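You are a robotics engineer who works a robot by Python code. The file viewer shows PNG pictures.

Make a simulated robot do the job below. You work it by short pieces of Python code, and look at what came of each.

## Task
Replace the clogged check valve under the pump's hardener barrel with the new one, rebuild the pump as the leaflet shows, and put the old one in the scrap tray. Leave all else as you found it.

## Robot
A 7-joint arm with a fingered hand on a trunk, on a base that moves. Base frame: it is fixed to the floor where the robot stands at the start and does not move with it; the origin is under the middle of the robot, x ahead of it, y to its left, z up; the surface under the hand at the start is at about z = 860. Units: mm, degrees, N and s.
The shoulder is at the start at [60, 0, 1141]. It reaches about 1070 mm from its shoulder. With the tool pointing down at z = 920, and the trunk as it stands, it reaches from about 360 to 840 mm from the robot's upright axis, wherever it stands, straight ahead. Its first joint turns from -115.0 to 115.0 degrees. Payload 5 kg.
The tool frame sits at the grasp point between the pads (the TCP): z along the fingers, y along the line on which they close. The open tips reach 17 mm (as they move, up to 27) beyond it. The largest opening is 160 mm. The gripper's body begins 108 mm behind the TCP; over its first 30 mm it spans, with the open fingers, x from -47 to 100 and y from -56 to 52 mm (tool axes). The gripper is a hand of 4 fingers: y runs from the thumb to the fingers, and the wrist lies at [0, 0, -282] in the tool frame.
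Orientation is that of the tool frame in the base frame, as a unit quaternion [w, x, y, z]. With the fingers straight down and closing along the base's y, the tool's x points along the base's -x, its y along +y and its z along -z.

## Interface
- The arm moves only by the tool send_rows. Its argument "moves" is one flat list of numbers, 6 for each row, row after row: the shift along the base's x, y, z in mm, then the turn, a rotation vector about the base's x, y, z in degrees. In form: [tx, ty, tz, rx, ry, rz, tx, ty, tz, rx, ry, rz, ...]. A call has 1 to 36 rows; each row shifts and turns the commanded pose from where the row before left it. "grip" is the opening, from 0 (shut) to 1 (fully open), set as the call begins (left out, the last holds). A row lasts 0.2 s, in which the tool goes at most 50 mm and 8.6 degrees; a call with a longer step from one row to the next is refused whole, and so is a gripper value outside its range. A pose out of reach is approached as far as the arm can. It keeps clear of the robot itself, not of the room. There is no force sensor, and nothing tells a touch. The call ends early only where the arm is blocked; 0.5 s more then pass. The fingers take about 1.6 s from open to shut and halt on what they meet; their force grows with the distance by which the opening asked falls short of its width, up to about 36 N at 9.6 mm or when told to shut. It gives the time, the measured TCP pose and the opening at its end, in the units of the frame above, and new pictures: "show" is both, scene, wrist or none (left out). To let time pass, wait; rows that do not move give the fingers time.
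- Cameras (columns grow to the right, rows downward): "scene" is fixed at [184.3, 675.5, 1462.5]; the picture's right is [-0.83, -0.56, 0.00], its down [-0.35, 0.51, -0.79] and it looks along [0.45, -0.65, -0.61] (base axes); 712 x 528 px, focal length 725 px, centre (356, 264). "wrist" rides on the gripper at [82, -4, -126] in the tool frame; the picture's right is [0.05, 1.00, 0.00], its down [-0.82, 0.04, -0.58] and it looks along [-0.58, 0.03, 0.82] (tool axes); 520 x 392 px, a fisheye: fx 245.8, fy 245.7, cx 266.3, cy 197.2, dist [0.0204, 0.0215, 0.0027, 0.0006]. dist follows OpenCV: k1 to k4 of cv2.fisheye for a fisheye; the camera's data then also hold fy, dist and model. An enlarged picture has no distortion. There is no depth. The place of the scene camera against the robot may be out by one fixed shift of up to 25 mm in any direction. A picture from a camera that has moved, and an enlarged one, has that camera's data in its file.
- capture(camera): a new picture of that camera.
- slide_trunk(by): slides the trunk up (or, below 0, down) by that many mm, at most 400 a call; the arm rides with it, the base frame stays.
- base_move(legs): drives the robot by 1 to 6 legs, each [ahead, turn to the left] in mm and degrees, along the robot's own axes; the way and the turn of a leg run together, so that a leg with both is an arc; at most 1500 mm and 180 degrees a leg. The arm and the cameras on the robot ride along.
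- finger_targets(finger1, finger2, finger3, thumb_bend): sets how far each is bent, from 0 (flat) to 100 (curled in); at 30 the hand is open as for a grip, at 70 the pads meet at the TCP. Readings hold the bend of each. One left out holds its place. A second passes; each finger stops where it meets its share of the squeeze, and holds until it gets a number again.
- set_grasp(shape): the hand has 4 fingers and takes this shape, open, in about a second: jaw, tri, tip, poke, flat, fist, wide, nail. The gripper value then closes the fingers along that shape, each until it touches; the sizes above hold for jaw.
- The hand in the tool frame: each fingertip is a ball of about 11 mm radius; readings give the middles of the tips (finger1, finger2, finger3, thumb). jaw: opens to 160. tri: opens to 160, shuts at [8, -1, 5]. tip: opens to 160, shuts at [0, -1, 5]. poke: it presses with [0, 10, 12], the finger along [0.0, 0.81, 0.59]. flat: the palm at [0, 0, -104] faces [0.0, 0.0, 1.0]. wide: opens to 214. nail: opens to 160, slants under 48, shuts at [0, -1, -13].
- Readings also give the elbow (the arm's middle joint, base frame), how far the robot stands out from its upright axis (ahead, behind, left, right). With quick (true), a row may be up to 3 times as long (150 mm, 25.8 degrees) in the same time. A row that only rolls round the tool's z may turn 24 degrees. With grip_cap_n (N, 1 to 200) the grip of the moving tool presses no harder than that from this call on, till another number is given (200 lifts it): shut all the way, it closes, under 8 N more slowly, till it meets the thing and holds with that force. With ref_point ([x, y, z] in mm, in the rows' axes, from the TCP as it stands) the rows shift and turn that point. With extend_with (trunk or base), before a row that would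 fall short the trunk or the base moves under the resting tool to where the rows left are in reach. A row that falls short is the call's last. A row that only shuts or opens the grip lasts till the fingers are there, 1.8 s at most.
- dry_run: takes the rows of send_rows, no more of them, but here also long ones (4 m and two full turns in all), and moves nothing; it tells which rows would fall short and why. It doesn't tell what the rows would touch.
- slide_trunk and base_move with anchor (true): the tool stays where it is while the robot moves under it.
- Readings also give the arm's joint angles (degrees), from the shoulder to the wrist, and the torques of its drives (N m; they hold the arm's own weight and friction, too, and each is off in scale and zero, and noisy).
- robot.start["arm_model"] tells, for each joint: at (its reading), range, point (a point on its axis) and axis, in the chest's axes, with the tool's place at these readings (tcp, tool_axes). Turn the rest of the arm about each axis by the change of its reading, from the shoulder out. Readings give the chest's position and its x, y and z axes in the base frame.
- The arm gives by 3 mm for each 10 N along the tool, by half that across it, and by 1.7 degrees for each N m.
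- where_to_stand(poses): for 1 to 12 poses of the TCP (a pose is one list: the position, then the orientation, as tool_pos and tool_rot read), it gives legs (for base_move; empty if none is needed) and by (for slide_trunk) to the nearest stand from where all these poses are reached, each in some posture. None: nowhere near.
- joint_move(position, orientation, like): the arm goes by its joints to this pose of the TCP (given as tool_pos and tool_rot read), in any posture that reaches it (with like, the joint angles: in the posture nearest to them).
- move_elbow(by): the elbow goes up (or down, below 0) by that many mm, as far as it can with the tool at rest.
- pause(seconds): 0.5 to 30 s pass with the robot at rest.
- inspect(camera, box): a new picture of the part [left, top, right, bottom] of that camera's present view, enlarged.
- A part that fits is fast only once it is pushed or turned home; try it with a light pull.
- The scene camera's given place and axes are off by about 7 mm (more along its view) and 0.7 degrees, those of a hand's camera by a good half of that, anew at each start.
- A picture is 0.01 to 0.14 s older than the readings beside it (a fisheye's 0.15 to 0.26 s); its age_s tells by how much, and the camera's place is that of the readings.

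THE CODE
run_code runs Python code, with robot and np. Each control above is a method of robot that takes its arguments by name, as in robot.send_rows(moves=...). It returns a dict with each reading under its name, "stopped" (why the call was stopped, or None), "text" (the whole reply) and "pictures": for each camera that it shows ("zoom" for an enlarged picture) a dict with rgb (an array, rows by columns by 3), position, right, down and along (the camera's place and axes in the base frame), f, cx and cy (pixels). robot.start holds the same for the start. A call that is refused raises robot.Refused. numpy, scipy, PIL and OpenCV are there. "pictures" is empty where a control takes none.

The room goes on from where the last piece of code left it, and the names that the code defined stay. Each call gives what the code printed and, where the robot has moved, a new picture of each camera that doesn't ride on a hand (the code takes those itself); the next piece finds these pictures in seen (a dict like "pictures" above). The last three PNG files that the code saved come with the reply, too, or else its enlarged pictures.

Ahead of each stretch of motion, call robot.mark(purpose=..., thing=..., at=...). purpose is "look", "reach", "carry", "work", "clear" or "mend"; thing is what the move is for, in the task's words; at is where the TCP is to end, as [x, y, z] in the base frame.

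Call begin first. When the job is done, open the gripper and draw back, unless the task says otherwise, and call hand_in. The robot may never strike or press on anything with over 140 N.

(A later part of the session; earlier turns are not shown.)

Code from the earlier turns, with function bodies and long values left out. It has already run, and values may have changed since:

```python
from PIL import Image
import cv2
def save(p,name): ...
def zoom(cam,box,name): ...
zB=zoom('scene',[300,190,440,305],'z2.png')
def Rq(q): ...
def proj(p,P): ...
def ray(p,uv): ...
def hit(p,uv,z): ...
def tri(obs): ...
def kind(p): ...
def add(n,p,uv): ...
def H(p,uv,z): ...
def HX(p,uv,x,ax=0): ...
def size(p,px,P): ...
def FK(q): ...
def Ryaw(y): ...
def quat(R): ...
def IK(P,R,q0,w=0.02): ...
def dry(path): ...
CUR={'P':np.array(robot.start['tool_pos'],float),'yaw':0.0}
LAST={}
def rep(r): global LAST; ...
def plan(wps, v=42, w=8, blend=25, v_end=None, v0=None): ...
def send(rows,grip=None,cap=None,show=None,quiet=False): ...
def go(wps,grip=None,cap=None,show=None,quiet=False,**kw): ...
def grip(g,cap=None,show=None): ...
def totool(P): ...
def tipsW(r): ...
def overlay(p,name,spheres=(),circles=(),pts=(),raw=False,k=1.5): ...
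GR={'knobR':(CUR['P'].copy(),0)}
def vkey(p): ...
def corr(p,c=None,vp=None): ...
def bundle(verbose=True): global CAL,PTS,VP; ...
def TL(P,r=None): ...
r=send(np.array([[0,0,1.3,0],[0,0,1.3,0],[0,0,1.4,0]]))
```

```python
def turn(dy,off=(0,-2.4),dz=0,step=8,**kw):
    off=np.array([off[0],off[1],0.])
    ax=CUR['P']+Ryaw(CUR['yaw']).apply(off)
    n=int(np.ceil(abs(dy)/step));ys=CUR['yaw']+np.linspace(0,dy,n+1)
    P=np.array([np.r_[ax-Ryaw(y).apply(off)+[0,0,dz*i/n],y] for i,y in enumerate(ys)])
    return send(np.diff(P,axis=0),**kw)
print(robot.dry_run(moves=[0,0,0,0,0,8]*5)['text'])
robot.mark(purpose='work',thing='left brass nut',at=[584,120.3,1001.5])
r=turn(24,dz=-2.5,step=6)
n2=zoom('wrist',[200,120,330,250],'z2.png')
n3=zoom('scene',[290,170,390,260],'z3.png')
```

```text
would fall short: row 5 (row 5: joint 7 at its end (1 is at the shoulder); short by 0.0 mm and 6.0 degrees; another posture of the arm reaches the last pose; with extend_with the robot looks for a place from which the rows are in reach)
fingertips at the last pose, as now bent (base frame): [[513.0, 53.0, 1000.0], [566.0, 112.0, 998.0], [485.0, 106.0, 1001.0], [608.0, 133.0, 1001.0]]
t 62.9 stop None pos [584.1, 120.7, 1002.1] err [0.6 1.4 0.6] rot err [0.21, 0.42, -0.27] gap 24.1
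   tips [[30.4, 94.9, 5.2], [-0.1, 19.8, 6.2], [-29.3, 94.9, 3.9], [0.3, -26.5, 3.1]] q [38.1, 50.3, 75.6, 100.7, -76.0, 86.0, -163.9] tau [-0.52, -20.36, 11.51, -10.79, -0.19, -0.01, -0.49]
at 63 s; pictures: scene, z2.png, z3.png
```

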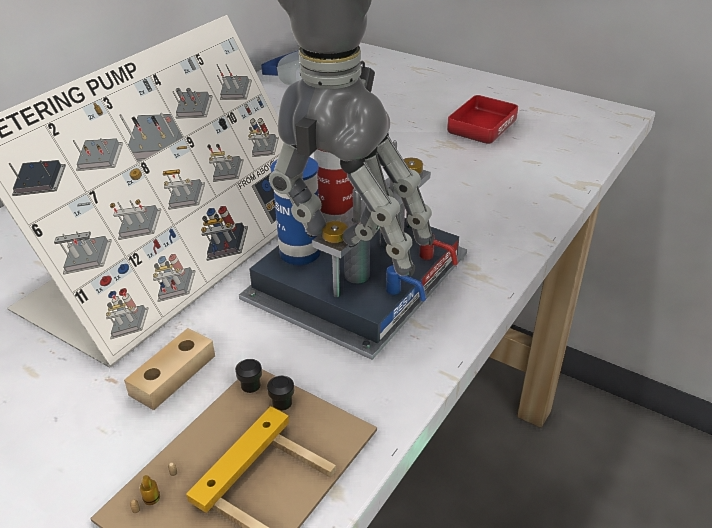

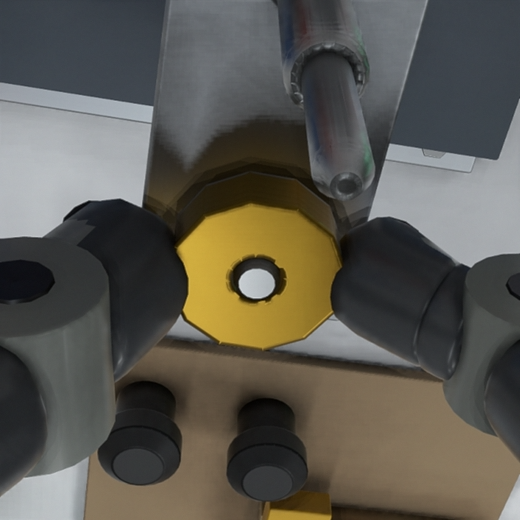

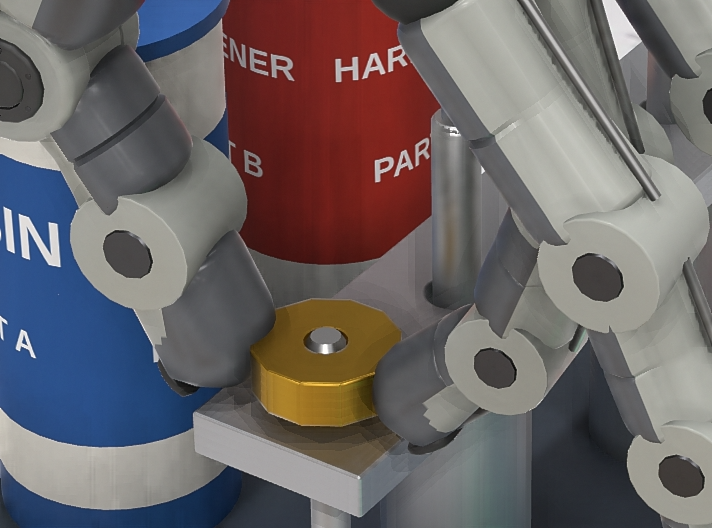

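```python
zB2=zoom('scene',[300,190,440,305],'t.png')
def crop(p,b,k=4): return cv2.resize(np.ascontiguousarray(p['rgb'][b[1]:b[3],b[0]:b[2]]).astype(np.uint8),None,fx=k,fy=k,interpolation=cv2.INTER_CUBIC)
b=(125,130,265,260)
im=np.hstack([crop(zB,b),crop(zB2,b)])
Image.fromarray(im).save('z1.png')
for p in (zB,zB2):
    a=p['rgb'][130:255,188:200].astype(float).mean(1)
    yel=a[:,0]-a[:,2]
    print(np.round(yel[6:18]),np.round(yel[26:36]),np.round(yel[48:60]),np.round(a[104:118,0]))
r=send(np.array([[0,0,1.5,0],[0,0,1.5,0]]))
n3=zoom('scene',[290,170,390,260],'z3.png')
```

```text
[  4.   4.   4.   5.  10.  27.  55.  81.  96. 100. 100. 100.] [101. 101. 101. 101. 102. 104. 109. 105.  76.  37.] [  2.   2.   2.   2.   3.   6.  20.  55.  84.  99. 103. 103.] [153. 154. 151. 149. 146. 143. 141. 144. 106.  62.  60.  64.  67.  68.]
[ 3.  3.  3.  4.  5. 14. 36. 63. 81. 86. 87. 87.] [87. 87. 86. 86. 86. 86. 84. 73. 48. 21.] [ 2.  2.  2.  1.  2.  6. 18. 45. 67. 79. 82. 83.] [149. 149. 146. 144. 141. 137. 137. 142.  69.  58.  58.  61.  64.  63.]
t 63.3 stop None pos [584.2, 120.7, 1002.4] err [ 0.7  1.4 -2.1] rot err [0.15, 0.18, -0.51] gap 24.0
   tips [[30.4, 94.9, 5.2], [-0.1, 19.8, 6.2], [-29.3, 94.9, 3.9], [0.3, -26.5, 3.1]] q [38.3, 50.1, 75.7, 101.0, -76.1, 85.6, -163.3] tau [-0.11, -22.95, 13.99, -11.45, -0.08, 0.17, -0.37]
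at 63 s; pictures: scene, t.png, z1.png, z3.png
```

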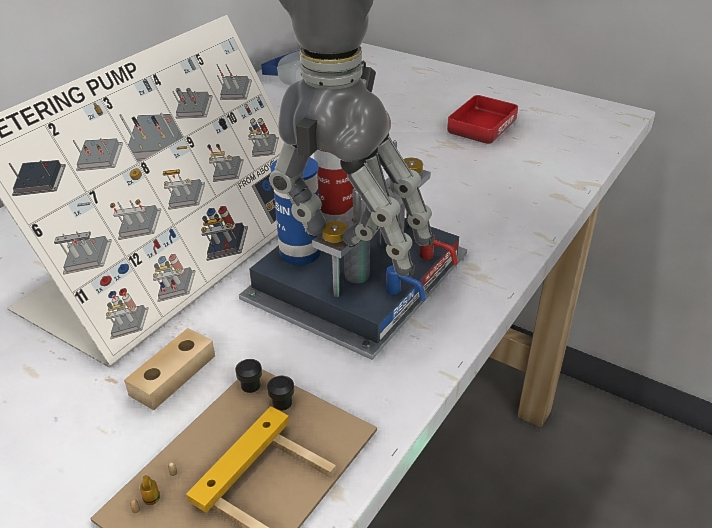

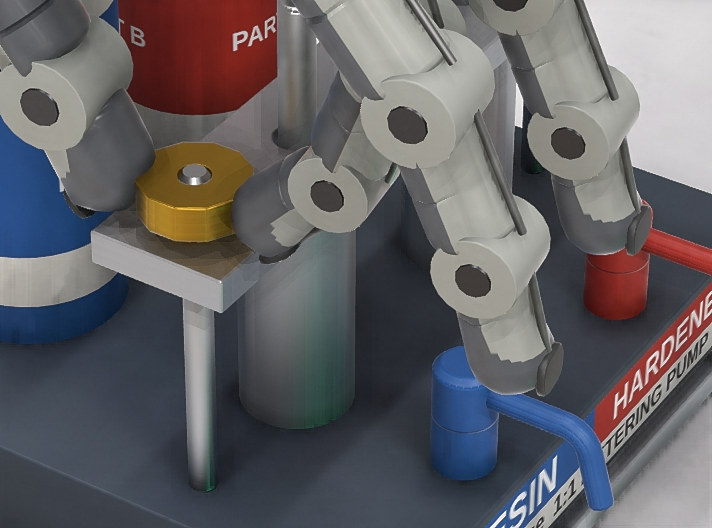

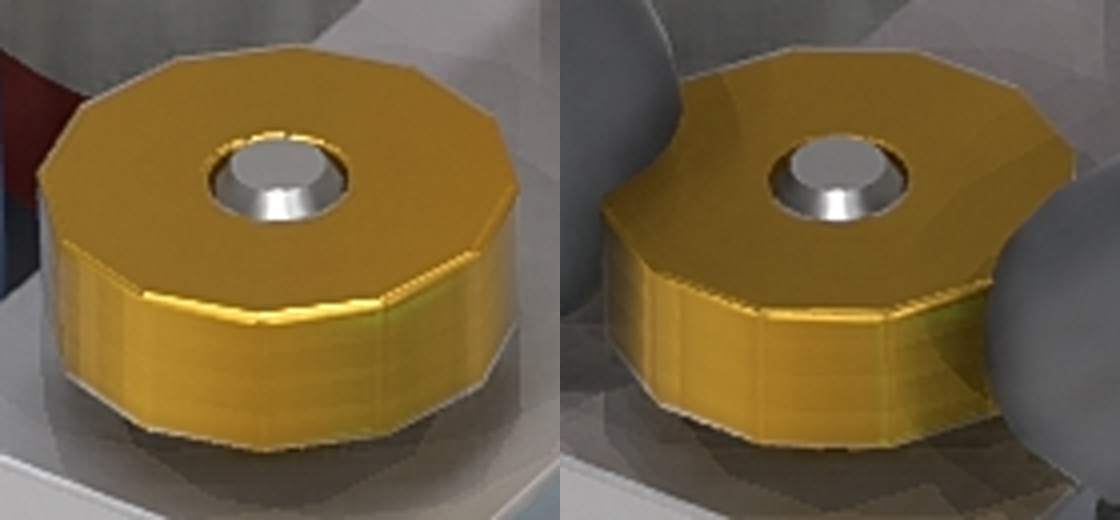

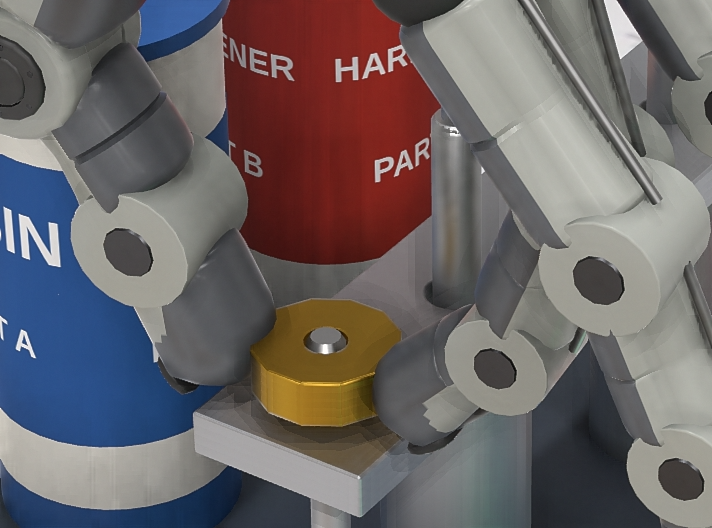

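```python
tw=tipsW(LAST);print(tw)
o1=zoom('scene',[300,195,370,255],'t.png')
overlay(o1,'z1.png',[(tw[1],10.3),(tw[3],12)],circles=[([586.4,120.3,1000.3],15),([586.4,120.3,985.6],15)],pts=[tw[1],tw[3]],k=1.5)
o2=zoom('wrist',[190,120,340,250],'t.png')
overlay(o2,'z2.png',[(tw[1],10.3),(tw[3],12)],circles=[([586.4,120.3,1000.3],15)],pts=[tw[1],tw[3]],k=1.5)
```

```text
[[495.6  75.1 997.4]
 [564.6 117.5 996.3]
 [485.8 134.  998.8]
 [610.4 124.8 999.2]]
at 63 s; pictures: z1.png, t.png, z2.png
```

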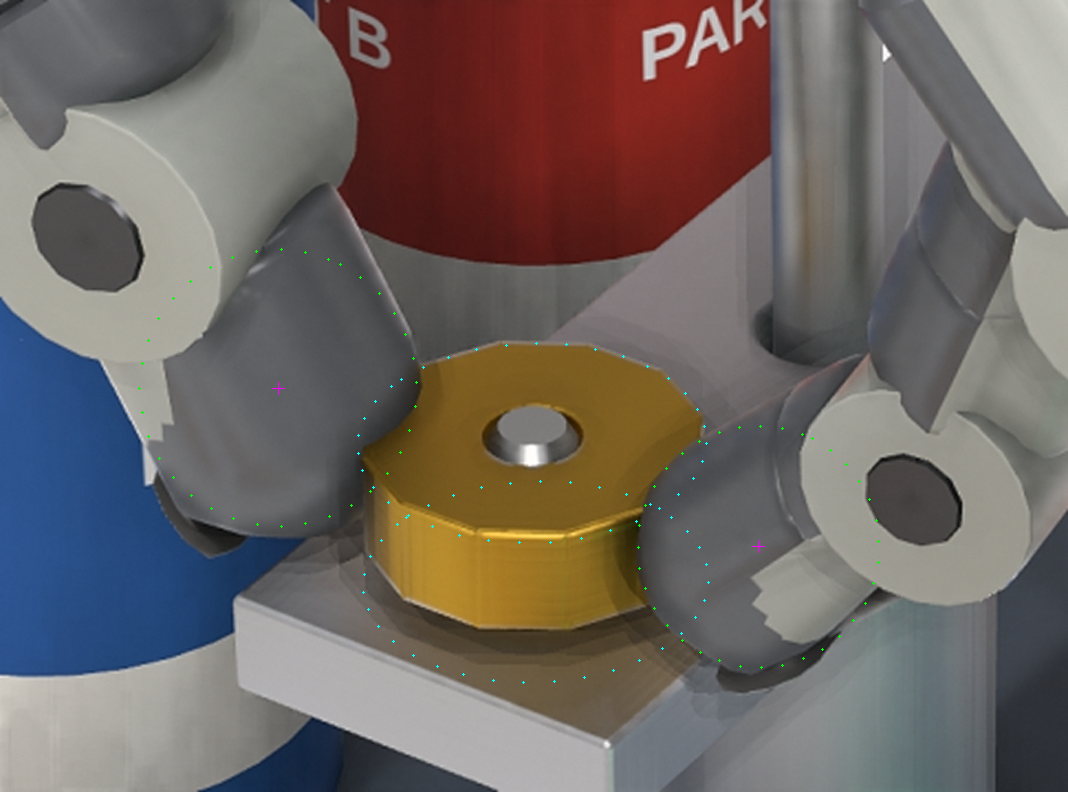

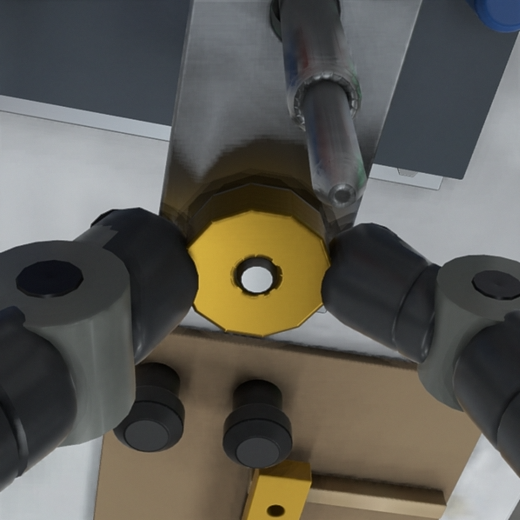

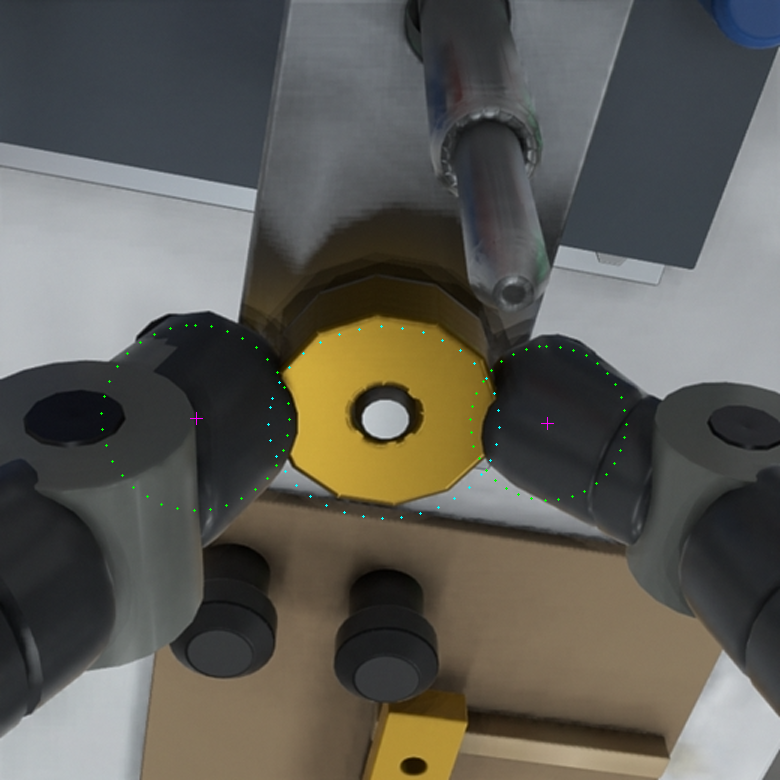

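```python
OFF=np.array([0,-2.4,0])
def at_axis(ax,yaw,z,off=None):
    off=OFF if off is None else np.array(off)
    p=np.array([ax[0],ax[1],0.])-Ryaw(yaw).apply(off);p[2]=z;return p
def arc(ax,y1,z1,step=8,zprof=None,off=None,**kw):
    y0=CUR['yaw'];z0=CUR['P'][2];n=max(1,int(np.ceil(abs(y1-y0)/step)))
    P=[np.r_[CUR['P'],y0]]
    for i in range(1,n+1):
        t=i/n;y=y0+(y1-y0)*t;z=z0+(z1-z0)*t if zprof is None else np.interp(t,*zprof)
        P.append(np.r_[at_axis(ax,y,z,off),y])
    return send(np.diff(np.array(P),axis=0),**kw)
AXL=np.array([586.0,120.0])
robot.mark(purpose='work',thing='left brass nut',at=[584,120.3,1003])
r=send(np.array([[0,0,-2,0]]),grip=38,quiet=True)
r=arc(AXL,35,1002.3,zprof=([0,0.3,0.8,1],[1002.5,1003.5,1003.5,1002.3]),step=8.4)
r=grip(0,cap=25)
n1=zoom('wrist',[200,120,330,250],'z1.png')
r=arc(AXL,106,1004.5,zprof=([0,0.6,1],[1002.3,1002.3,1004.5]),step=8)
n2=zoom('wrist',[200,120,330,250],'z2.png')
n3=zoom('scene',[290,170,390,260],'z3.png')
```

```text
t 66.2 stop None pos [584.7, 122.1, 1002.9] err [0.1 0.1 0.6] rot err [-0.4, 0.12, 0.02] gap 39.7
   tips [[30.0, 125.1, -14.8], [-0.1, 30.1, 6.2], [-30.1, 124.1, -15.0], [0.4, -31.8, 4.0]] q [36.5, 46.6, 71.9, 100.7, -71.4, 82.7, -99.9] tau [-0.44, -19.29, 10.42, -10.03, 0.25, 0.43, -0.21]
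t 67.9 stop None pos [585.3, 121.9, 1003.6] err [ 0.7 -0.1  1.3] rot err [-0.25, 0.04, 0.28] gap 26.4
   tips [[30.1, 105.8, -0.4], [-0.6, 19.9, 4.6], [-30.0, 106.8, -1.5], [0.3, -27.0, 3.9]] q [36.5, 46.6, 71.9, 100.6, -71.4, 82.8, -100.1] tau [-1.19, -18.04, 10.65, -8.33, 0.7, 0.44, -0.22]
t 70.1 stop None pos [584.7, 119.4, 1003.8] err [ 1.   0.1 -0.7] rot err [-0.05, -0.25, 0.01] gap 26.7
   tips [[30.3, 95.1, 3.4], [-0.2, 18.8, 4.9], [-29.1, 98.4, 4.4], [-0.3, -26.0, 3.5]] q [38.7, 50.3, 76.2, 101.3, -76.8, 85.7, -169.3] tau [-2.87, -20.15, 13.15, -8.8, 0.74, 0.45, -0.19]
at 70 s; pictures: scene, z1.png, z2.png, z3.png
```

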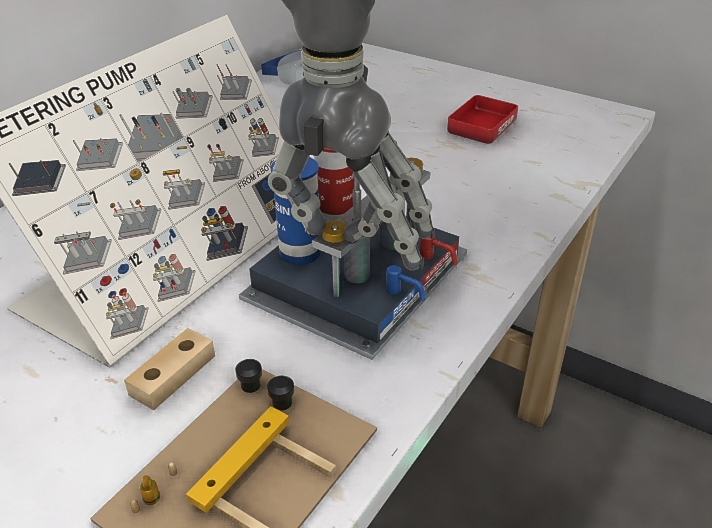

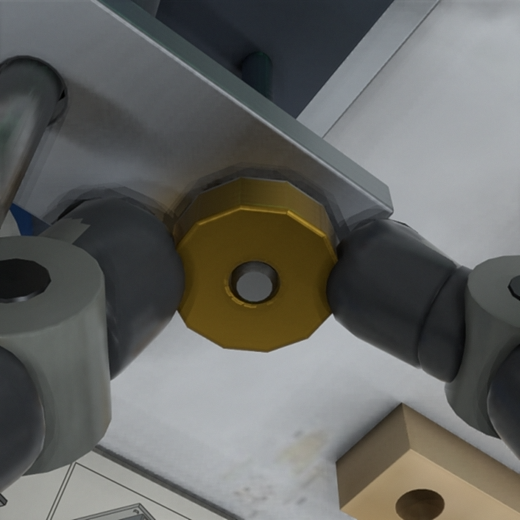

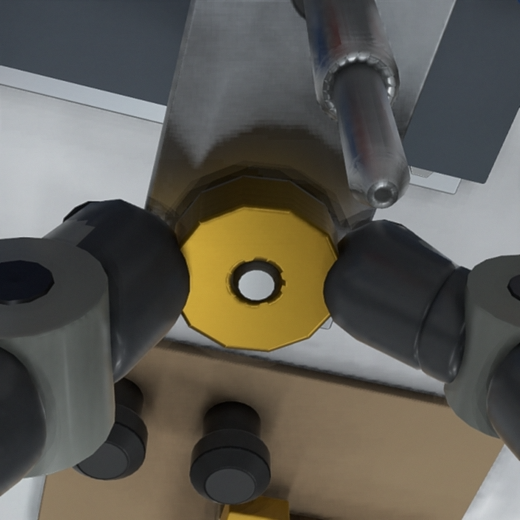

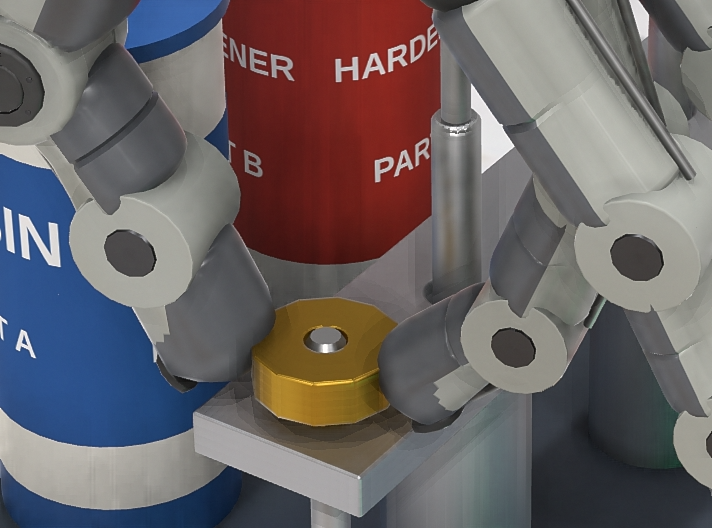

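```python
zB3=zoom('scene',[300,190,440,305],'t.png')
b=(165,150,225,200)
Image.fromarray(np.hstack([crop(zB,b,6),crop(zB2,b,6),crop(zB3,b,6)])).save('z1.png')
for p in (zB,zB2,zB3):
    a=p['rgb'][130:255,191:198].astype(float).mean(1)
    yel=a[:,0]-a[:,2]
    print(np.round(yel[7:16]),np.round(yel[50:60]),np.round(a[105:118,0]))
```

```text
[  4.   4.   5.  11.  28.  57.  84.  97. 100.] [  3.   3.   3.   5.  16.  54.  84.  99. 102. 103.] [153. 150. 148. 146. 143. 141. 145. 110.  62.  60.  64.  67.  67.]
[ 3.  3.  4.  6. 14. 35. 63. 81. 87.] [ 2.  2.  2.  3. 11. 38. 63. 78. 82. 83.] [149. 146. 143. 141. 136. 137. 136.  58.  58.  58.  61.  65.  63.]
[ 4.  4.  5. 13. 34. 62. 82. 89. 90.] [ 2.  2.  4. 10. 41. 66. 81. 85. 86. 86.] [149. 147. 145. 141. 139. 150.  73.  59.  61.  59.  63.  65.  66.]
at 70 s; pictures: t.png, z1.png
```

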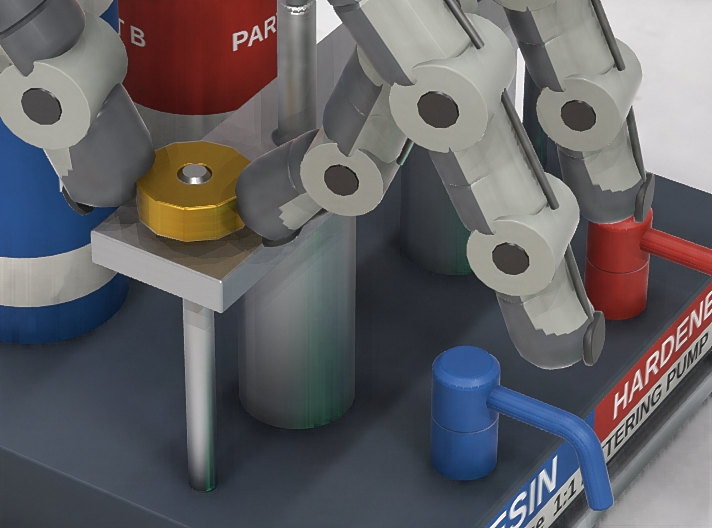

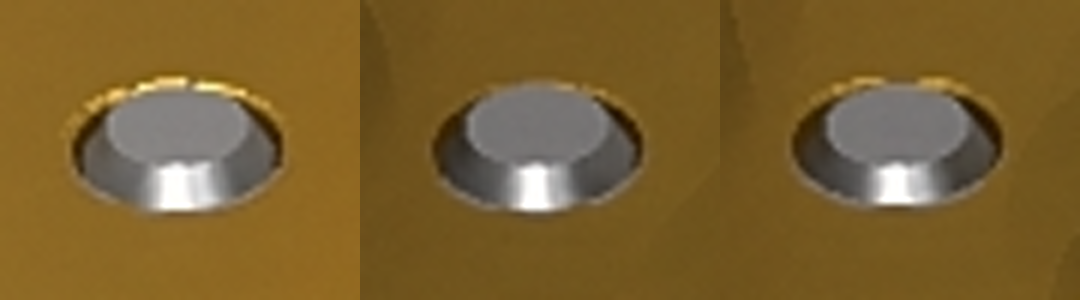

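```python
def arc_rows(ax,y0,P0,y1,zprof,step=8.4,off=None):
    n=max(1,int(np.ceil(abs(y1-y0)/step)));P=[np.r_[P0,y0]]
    for i in range(1,n+1):
        t=i/n;y=y0+(y1-y0)*t
        P.append(np.r_[at_axis(ax,y,np.interp(t,*zprof),off),y])
    return np.diff(np.array(P),axis=0)
def nutrise(box,ref,win):
    p=robot.inspect(camera='scene',box=box)['pictures']['zoom'];return p
def stroke(ax,ya,yb,z,pull=0,cap=20,op=38,quiet=False):
    # open and swing back to ya, pinch, turn to yb
    P0=CUR['P'].copy();P1=P0.copy();P1[2]=z+0.6
    rows=np.vstack([np.r_[P1-P0,0]+[0,0,0.01,0],arc_rows(ax,CUR['yaw'],P1+[0,0,0.01],ya,([0,0.3,0.8,1],[z+0.6,z+1.2,z+1.2,z+0.3]))])
    send(rows,grip=op,quiet=True)
    pre=np.array([[0,0,-0.1,0]]*3)
    rows=np.vstack([pre,arc_rows(ax,ya,CUR['P']+[0,0,-0.3],yb,([0,0.55,1],[z,z,z+pull]))])
    r=send(rows,grip=0,cap=cap,quiet=True)
    if not quiet: print('t',r['time'],'z',r['tool_pos'][2],'err',np.array(r['tool_pos'])-CUR['P'],'gap',r['finger_gap'],'tau',r['joint torques'],r['fingertips'][1],r['fingertips'][3])
    return r
ims=[]
def snapL():
    p=robot.inspect(camera='scene',box=[300,190,440,305])['pictures']['zoom'];return crop(p,(115,110,275,270),2)
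for k in range(2):
    r=stroke(AXL,35,106,1002.3,pull=3.2)
    ims.append(snapL())
    if r['tool_pos'][2]>1005.2: break
Image.fromarray(np.hstack(ims)).save('z1.png')
n2=zoom('wrist',[200,120,330,250],'z2.png')
```

```text
t 76.0 z 1002.9 err [ 0.3  0.1 -2.6] gap 26.4 tau [-2.34, -20.87, 13.29, -9.68, 0.89, 0.32, -0.3] [-0.9, 18.9, 5.3] [0.2, -26.9, 2.7]
t 82.1 z 1003.6 err [-1.3  4.8 -1.9] gap 26.3 tau [6.2, -23.59, 9.5, -14.68, -2.8, 0.23, -0.28] [-0.3, 15.7, 5.2] [-0.5, -28.2, 1.6]
at 82 s; pictures: scene, z1.png, z2.png
```

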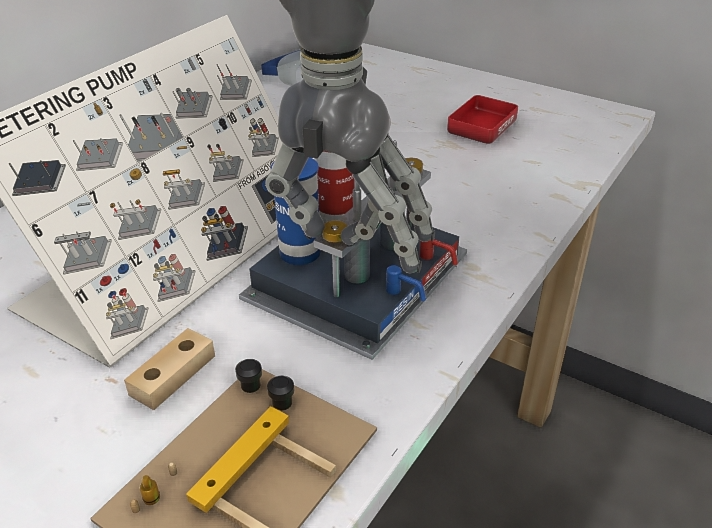

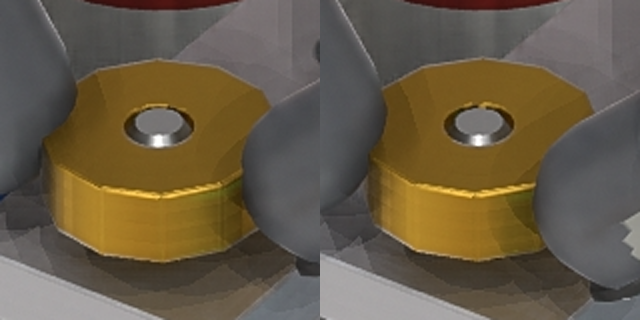

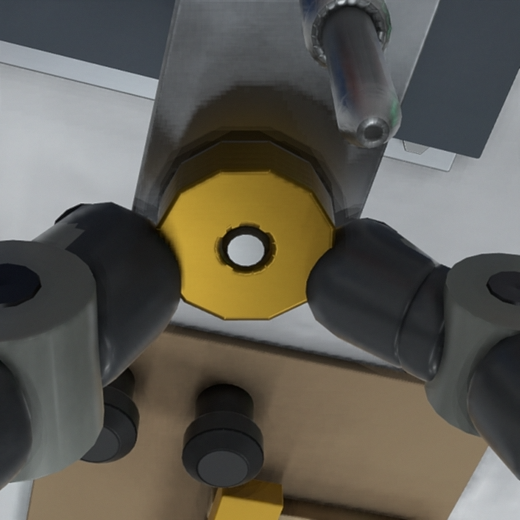

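```python
r=send(np.array([[0,0,-2.5,0]]),grip=38)
zB4=zoom('scene',[300,190,440,305],'t.png')
b=(165,150,225,200)
Image.fromarray(np.hstack([crop(zB,b,6),crop(zB3,b,6),crop(zB4,b,6)])).save('z1.png')
for p in (zB,zB3,zB4):
    a=p['rgb'][130:255,191:198].astype(float).mean(1)
    yel=a[:,0]-a[:,2]
    print(np.round(yel[5:16]),np.round(yel[48:60]),np.round(a[105:118,0]))
```

```text
t 82.7 stop None pos [583.5, 121.4, 1004.1] err [-0.2  2.1  1.1] rot err [0.23, 0.11, -0.31] gap 30.2
   tips [[30.0, 94.6, 4.1], [0.7, 19.7, 6.2], [-30.3, 95.7, 4.2], [-0.7, -28.1, 2.4]] q [38.7, 51.1, 77.1, 101.0, -77.5, 86.9, -169.3] tau [0.73, -20.83, 9.47, -9.73, -0.61, 0.23, -0.31]
[  5.   5.   4.   4.   5.  11.  28.  57.  84.  97. 100.] [  2.   3.   3.   3.   3.   5.  16.  54.  84.  99. 102. 103.] [153. 150. 148. 146. 143. 141. 145. 110.  62.  60.  64.  67.  67.]
[ 3.  3.  4.  4.  5. 13. 34. 62. 82. 89. 90.] [ 1.  2.  2.  2.  4. 10. 41. 66. 81. 85. 86. 86.] [149. 147. 145. 141. 139. 150.  73.  59.  61.  59.  63.  65.  66.]
[ 3.  3.  5. 14. 34. 61. 81. 88. 89. 89. 89.] [ 2.  3.  3.  5. 15. 42. 69. 84. 88. 88. 87. 88.] [148. 146. 144. 142. 146. 111.  62.  61.  63.  61.  64.  65.  67.]
at 83 s; pictures: scene, t.png, z1.png
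```

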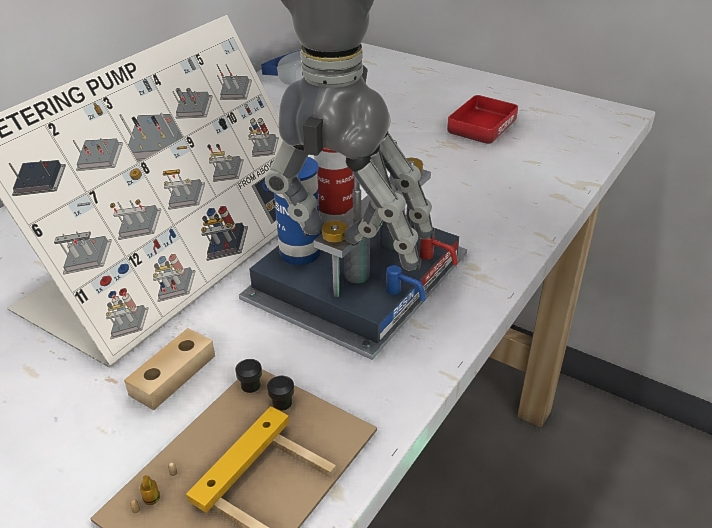

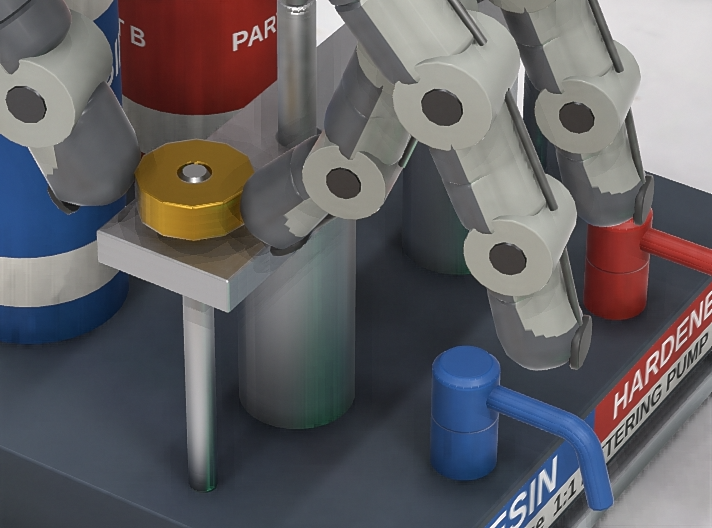

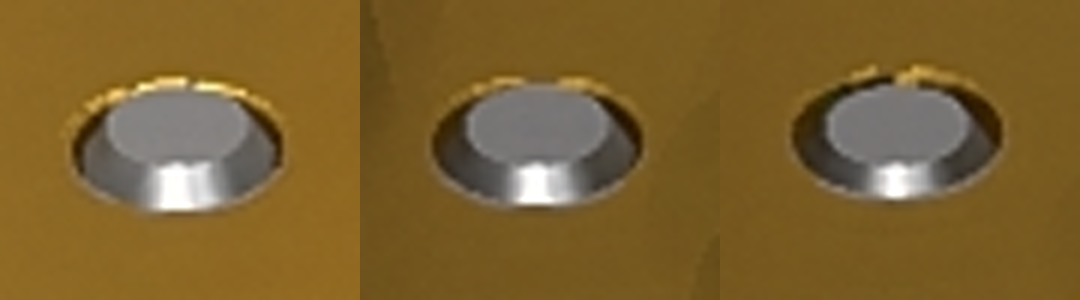

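```python
def stroke(ax,ya,yb,z,pull=0,cap=14,op=38,quiet=False,opened=False,g=21):
    if not opened: send(np.zeros((1,4)),grip=op,quiet=True)
    send(arc_rows(ax,CUR['yaw'],CUR['P'].copy(),ya,([0,0.25,0.7,1],[z+0.6,z+1.0,z+1.0,z])),quiet=True)
    r0=send(np.zeros((1,4)),grip=g,cap=cap,quiet=True)
    r=send(arc_rows(ax,ya,CUR['P'].copy(),yb,([0,0.65,1],[z,z,z+pull])),quiet=True)
    if not quiet: print('t',r['time'],'z0',r0['tool_pos'][2],r0['finger_gap'],'z',r['tool_pos'][2],'err',np.array(r['tool_pos'])-CUR['P'],'gap',r['finger_gap'],'tau',r['joint torques'],r['fingertips'][1],r['fingertips'][3])
    return r
def edge(v,lvl=None):
    lvl=(v[0]+v[-1])/2
    for i in range(len(v)-1):
        if (v[i]-lvl)*(v[i+1]-lvl)<=0 and v[i]!=v[i+1]: return i+(lvl-v[i])/(v[i+1]-v[i])
def riseL():
    p=robot.inspect(camera='scene',box=[300,190,440,305])['pictures']['zoom']
    a=p['rgb'][:,191:198].astype(float).mean(1);yel=a[:,0]-a[:,2]
    k=190
    while yel[k]>45 and k>120: k-=1
    e=k+(45-yel[k])/(yel[k+1]-yel[k])
    return round((184.9-e)*0.285,2),crop(p,(115,110,275,270),2)
ims=[]
for k in range(3):
    r=stroke(AXL,33,107,1002.5,pull=3.0,opened=(k==0))
    h,im=riseL();ims.append(im);print('rise',h)
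    if h>2.5 or abs(r['tool_pos'][1]-CUR['P'][1])>3: break
Image.fromarray(np.hstack(ims)).save('z1.png')
n2=zoom('wrist',[200,120,330,250],'z2.png')
```

```text
t 88.4 z0 1003.3 29.7 z 1004.8 err [ 1.4  0.1 -0.7] gap 28.8 tau [-0.66, -20.97, 13.46, -9.62, 0.36, 0.23, -0.27] [0.3, 19.0, 5.5] [-0.5, -27.5, 2.3]
rise 0.8
t 95.8 z0 1003.2 28.6 z 1004.8 err [ 0.2 -0.4 -0.7] gap 27.2 tau [-2.35, -21.57, 13.62, -10.11, 0.92, 0.34, -0.27] [0.0, 19.9, 5.2] [-0.3, -27.0, 4.8]
rise 1.05
t 103.5 z0 1003.4 28.4 z 1003.6 err [ 1.2 -0.8 -1.9] gap 27.3 tau [-2.14, -20.53, 13.53, -9.13, 0.85, 0.53, -0.33] [0.1, 20.2, 5.1] [0.3, -27.2, 4.5]
rise 1.19
at 104 s; pictures: scene, z1.png, z2.png
```

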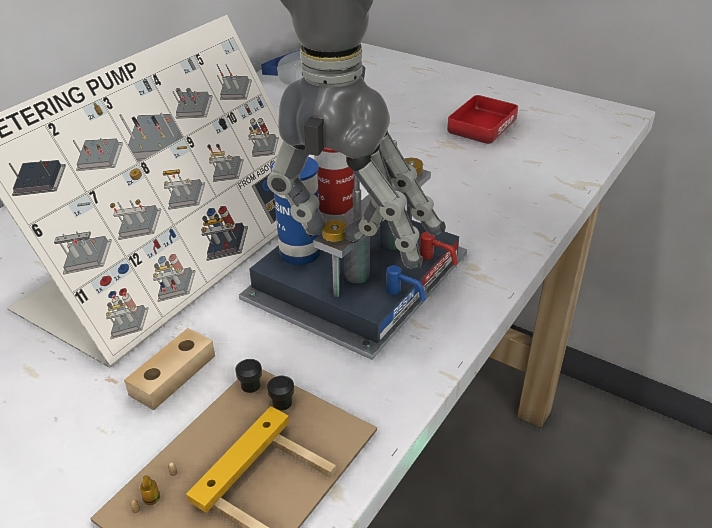

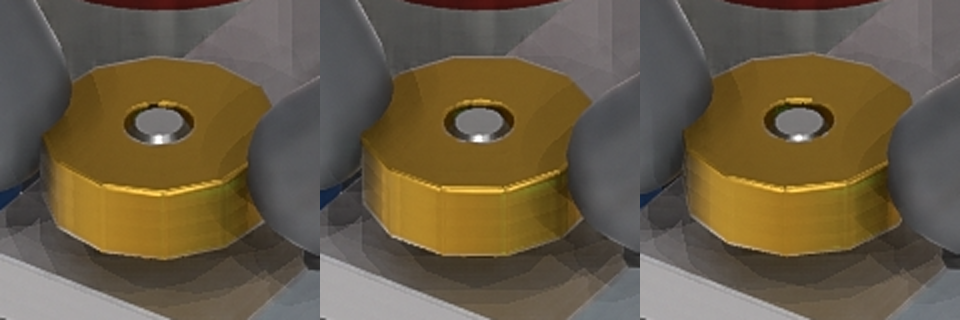

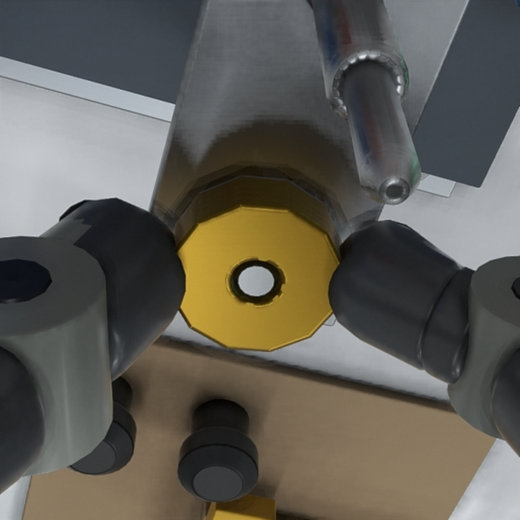

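```python
r=send(np.array([[0.4,-0.4,0.5,0],[0.3,-0.3,0.7,0],[0,0,0.7,0],[0,0,0.1,0]]),grip=15,cap=22)
print(riseL()[0])
```

```text
t 104.6 stop None pos [585.3, 118.4, 1003.9] err [ 0.9 -0.2 -3.6] rot err [-0.09, 0.07, -0.01] gap 26.5
   tips [[29.8, 106.2, -0.2], [0.1, 20.2, 5.1], [-30.7, 94.3, 3.9], [-0.2, -25.4, 4.2]] q [38.7, 50.7, 76.8, 100.8, -77.5, 87.1, -170.7] tau [-0.95, -22.34, 13.49, -11.74, 0.16, 0.31, -0.27]
1.19
at 105 s; pictures: scene, 187_zoom.png
```

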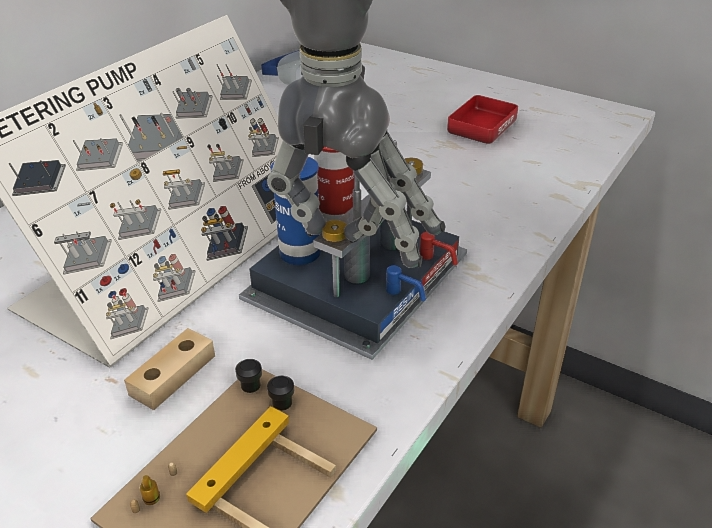

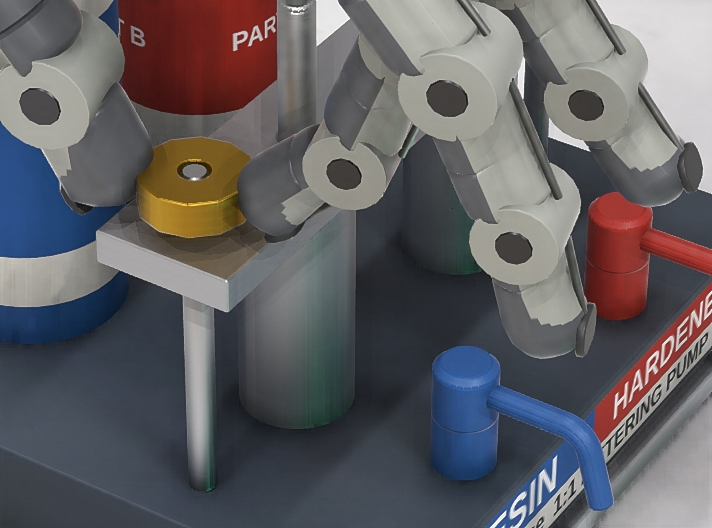

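```python
AXL=np.array([586.7,119.5])
ims=[]
send(np.array([[0,0,-3.5,0]]),quiet=True)
for k in range(5):
    r=stroke(AXL,33,107,1002.8,pull=3.5,cap=16,g=19)
    h,im=riseL();ims.append(im);print('rise',h)
    if h>3.2 or abs(r['tool_pos'][1]-CUR['P'][1])>3: break
Image.fromarray(np.hstack(ims)).save('z1.png')
n2=zoom('wrist',[200,120,330,250],'z2.png')
```

```text
t 112.4 z0 1003.7 26.2 z 1004.6 err [ 0.7  0.5 -1.7] gap 24.6 tau [-0.66, -22.36, 12.74, -10.5, 0.3, 0.43, -0.26] [0.0, 20.8, 6.4] [-0.4, -25.4, 4.7]
rise 1.44
t 119.9 z0 1002.6 27.5 z 1004.4 err [-0.1  1.2 -1.9] gap 26.9 tau [-0.77, -21.38, 12.77, -10.8, 0.18, 0.56, -0.23] [0.2, 21.6, 4.6] [0.1, -26.4, 4.2]
rise 1.67
t 127.2 z0 1004.3 25.0 z 1005.1 err [ 1.3 -0.1 -1.2] gap 23.4 tau [-1.15, -21.76, 13.24, -11.14, 0.31, -0.18, -0.35] [-0.3, 20.1, 5.8] [0.3, -25.9, 3.8]
rise 2.07
t 134.6 z0 1002.7 26.8 z 1004.1 err [-0.1  0.8 -2.2] gap 26.1 tau [-1.8, -21.36, 12.6, -9.51, 0.81, 1.25, -0.25] [0.0, 19.6, 5.2] [-0.1, -26.7, 3.9]
rise 2.21
t 142.3 z0 1003.1 33.1 z 1003.1 err [-1.1  3.3 -3.2] gap 26.6 tau [4.2, -23.17, 10.48, -12.4, -1.65, 0.66, -0.21] [-0.4, 19.7, 5.2] [-0.7, -27.4, 3.1]
rise 2.41
at 142 s; pictures: scene, z1.png, z2.png
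```

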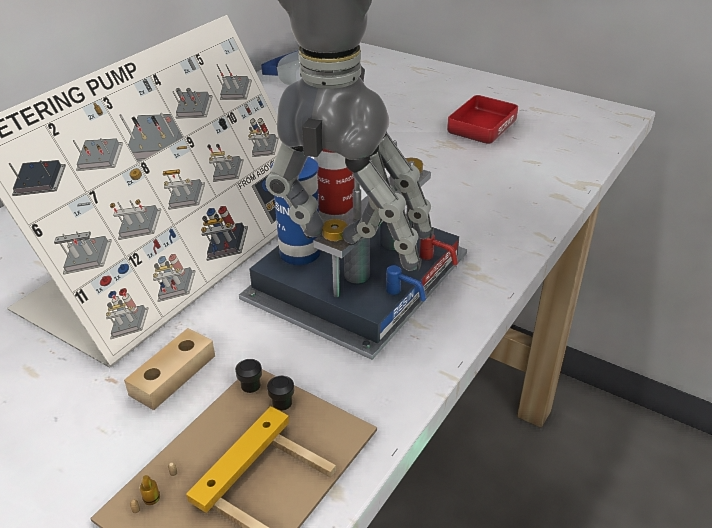

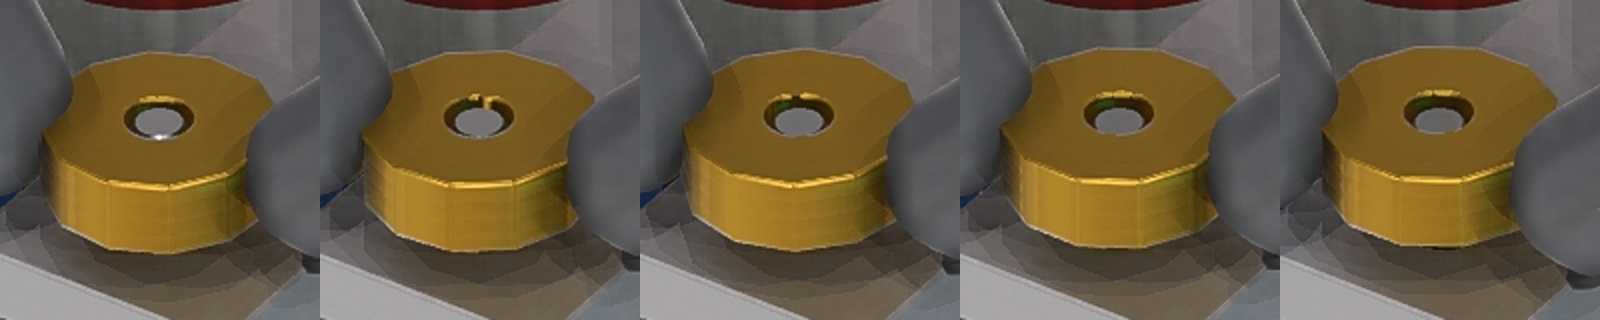

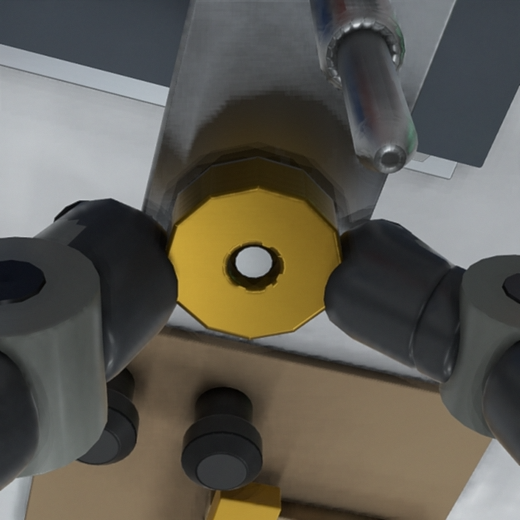

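```python
robot.mark(purpose='work',thing='left brass nut',at=[495,128,1018])
r=send(np.array([[0,0,-2,0],[0,0,0.01,0],[0,0,0.01,0]]),grip=40,quiet=True)
r=go([(CUR['P']*[1,1,0]+[0,0,1036],107)],v=20,v0=8,v_end=15,quiet=True)
TH=np.array([0,-91.5,0])
RC=10.0
def crankP(ax,ang,z,yaw,off=None,rc=None):
    rc=rc or RC
    return at_axis(np.array(ax)+rc*np.array([np.cos(np.radians(ang)),np.sin(np.radians(ang))]),yaw,z,TH if off is None else off)
p=crankP(AXL,180,1030,85)
r=go([(p+[0,0,5],85),(p,85)],grip=160,v=25,blend=5)
print(tipsW(r))
q1=zoom('scene',[290,150,410,260],'z1.png')
```

```text
t 146.4 stop None pos [485.5, 127.4, 1030.6] err [-0.  -0.1  0.6] rot err [-0.08, 0.08, 0.06] gap 160.1
   tips [[30.6, 123.7, -14.7], [-0.8, 90.9, 6.5], [-30.1, 120.8, -12.1], [-0.7, -93.3, 4.9]] q [49.6, 52.9, 94.0, 116.8, -82.1, 92.3, -138.2] tau [0.35, -15.06, 11.46, -8.81, 0.28, 0.49, -0.3]
[[ 359.6  107.6 1045.5]
 [ 395.   136.  1024.2]
 [ 367.8  167.8 1042.8]
 [ 578.5  120.1 1025.6]]
at 146 s; pictures: scene, z1.png
```

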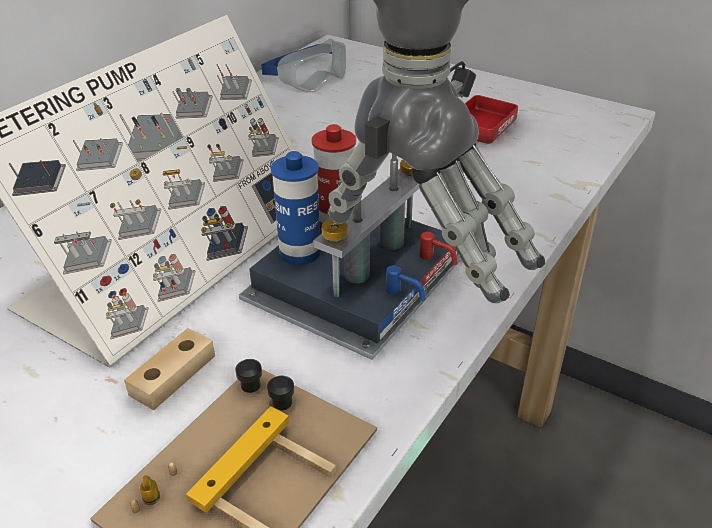

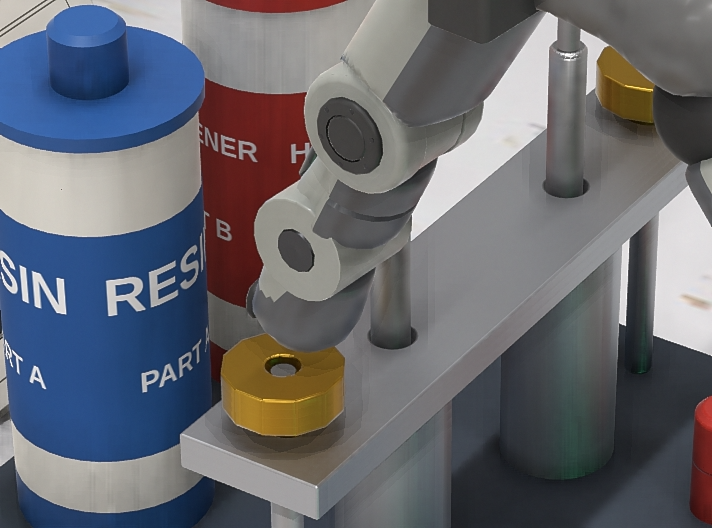

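```python
TH=np.array([-0.3,-93,0]);AXC=np.array([586.3,120.0])
def crank(ax,a0,turns,z0,dz,n=12,lead=None,**kw):
    P=[np.r_[CUR['P'],CUR['yaw']]]
    if lead is not None:
        p=crankP(ax,a0,z0,CUR['yaw'])
        for t in lead: P.append(np.r_[p+[0,0,t],CUR['yaw']])
    N=int(round(abs(turns)*n))
    for i in range(1,N+1): P.append(np.r_[crankP(ax,a0+360*turns*i/N,z0+dz*i/N,CUR['yaw']),CUR['yaw']])
    return send(np.diff(np.array(P),axis=0),**kw)
r=crank(AXC,180,2,1017.0,2.2,lead=[7,3,1,0])
print(tipsW(r)[3])
q1=zoom('scene',[300,190,440,305],'z1.png')
```

```text
t 152.3 stop None pos [483.4, 128.3, 1020.1] err [-0.2  0.5  0.9] rot err [0.0, 0.0, 0.22] gap 159.7
   tips [[30.6, 123.7, -14.7], [-0.8, 90.9, 6.5], [-29.9, 124.4, -14.5], [-0.7, -93.3, 4.9]] q [49.4, 54.0, 93.4, 117.8, -83.3, 91.4, -136.9] tau [-1.5, -14.5, 11.07, -7.9, 0.38, 0.48, -0.28]
[ 576.4  121.2 1015.2]
at 152 s; pictures: scene, z1.png
```

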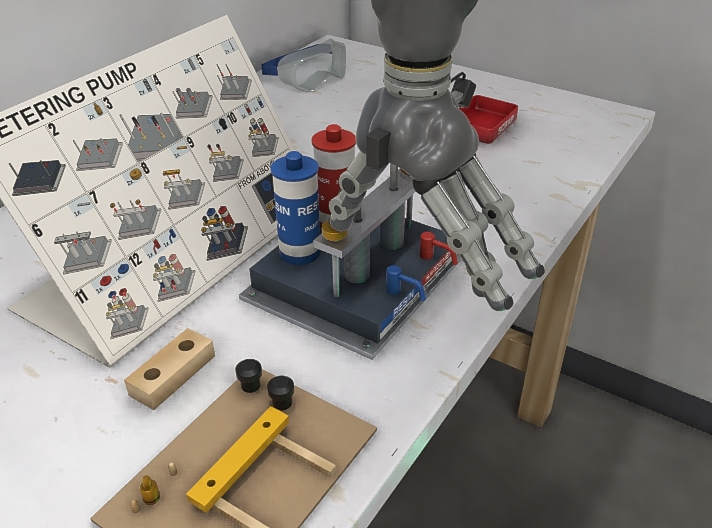

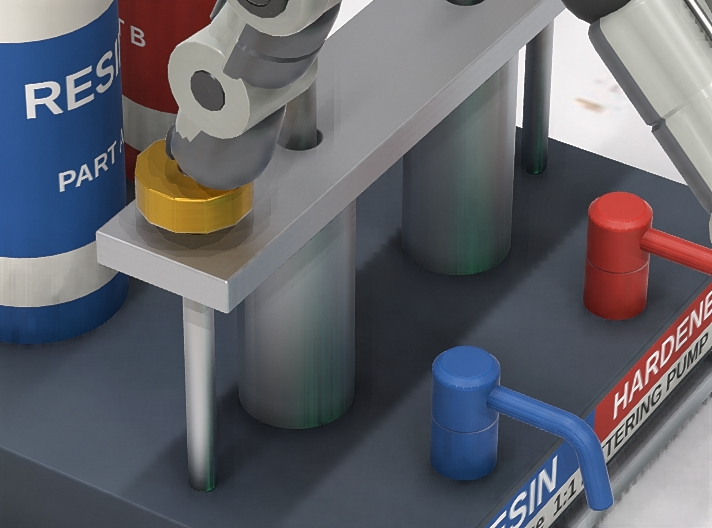

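```python
b=(115,110,275,270)
Image.fromarray(np.hstack([crop(zB,b,3),cv2.resize(ims[-1],None,fx=1.5,fy=1.5,interpolation=cv2.INTER_CUBIC),crop(q1,b,3)])).save('z1.png')
for p in (zB,q1):
    a=p['rgb'][225:250,186:192].astype(float).mean(1);print(np.round(a[:,0]-a[:,2]))
w=robot.capture(camera='wrist')['pictures']['wrist'];save(w,'z2.png')
q2=zoom('wrist',[70,130,190,250],'z3.png')
```

```text
[122. 123. 122. 122. 122. 121. 121. 120. 121. 122. 122. 122. 121. 119.
 116. 108.  91.  67.  45.  32.  26.  23.  21.  20.  19.]
[130. 129. 129. 128. 128. 124. 109.  82.  50.  31.  26.  26.  26.  24.
  23.  23.  22.  21.  21.  20.  20.  19.  20.  23.  26.]
at 152 s; pictures: z1.png, z2.png, z3.png
```

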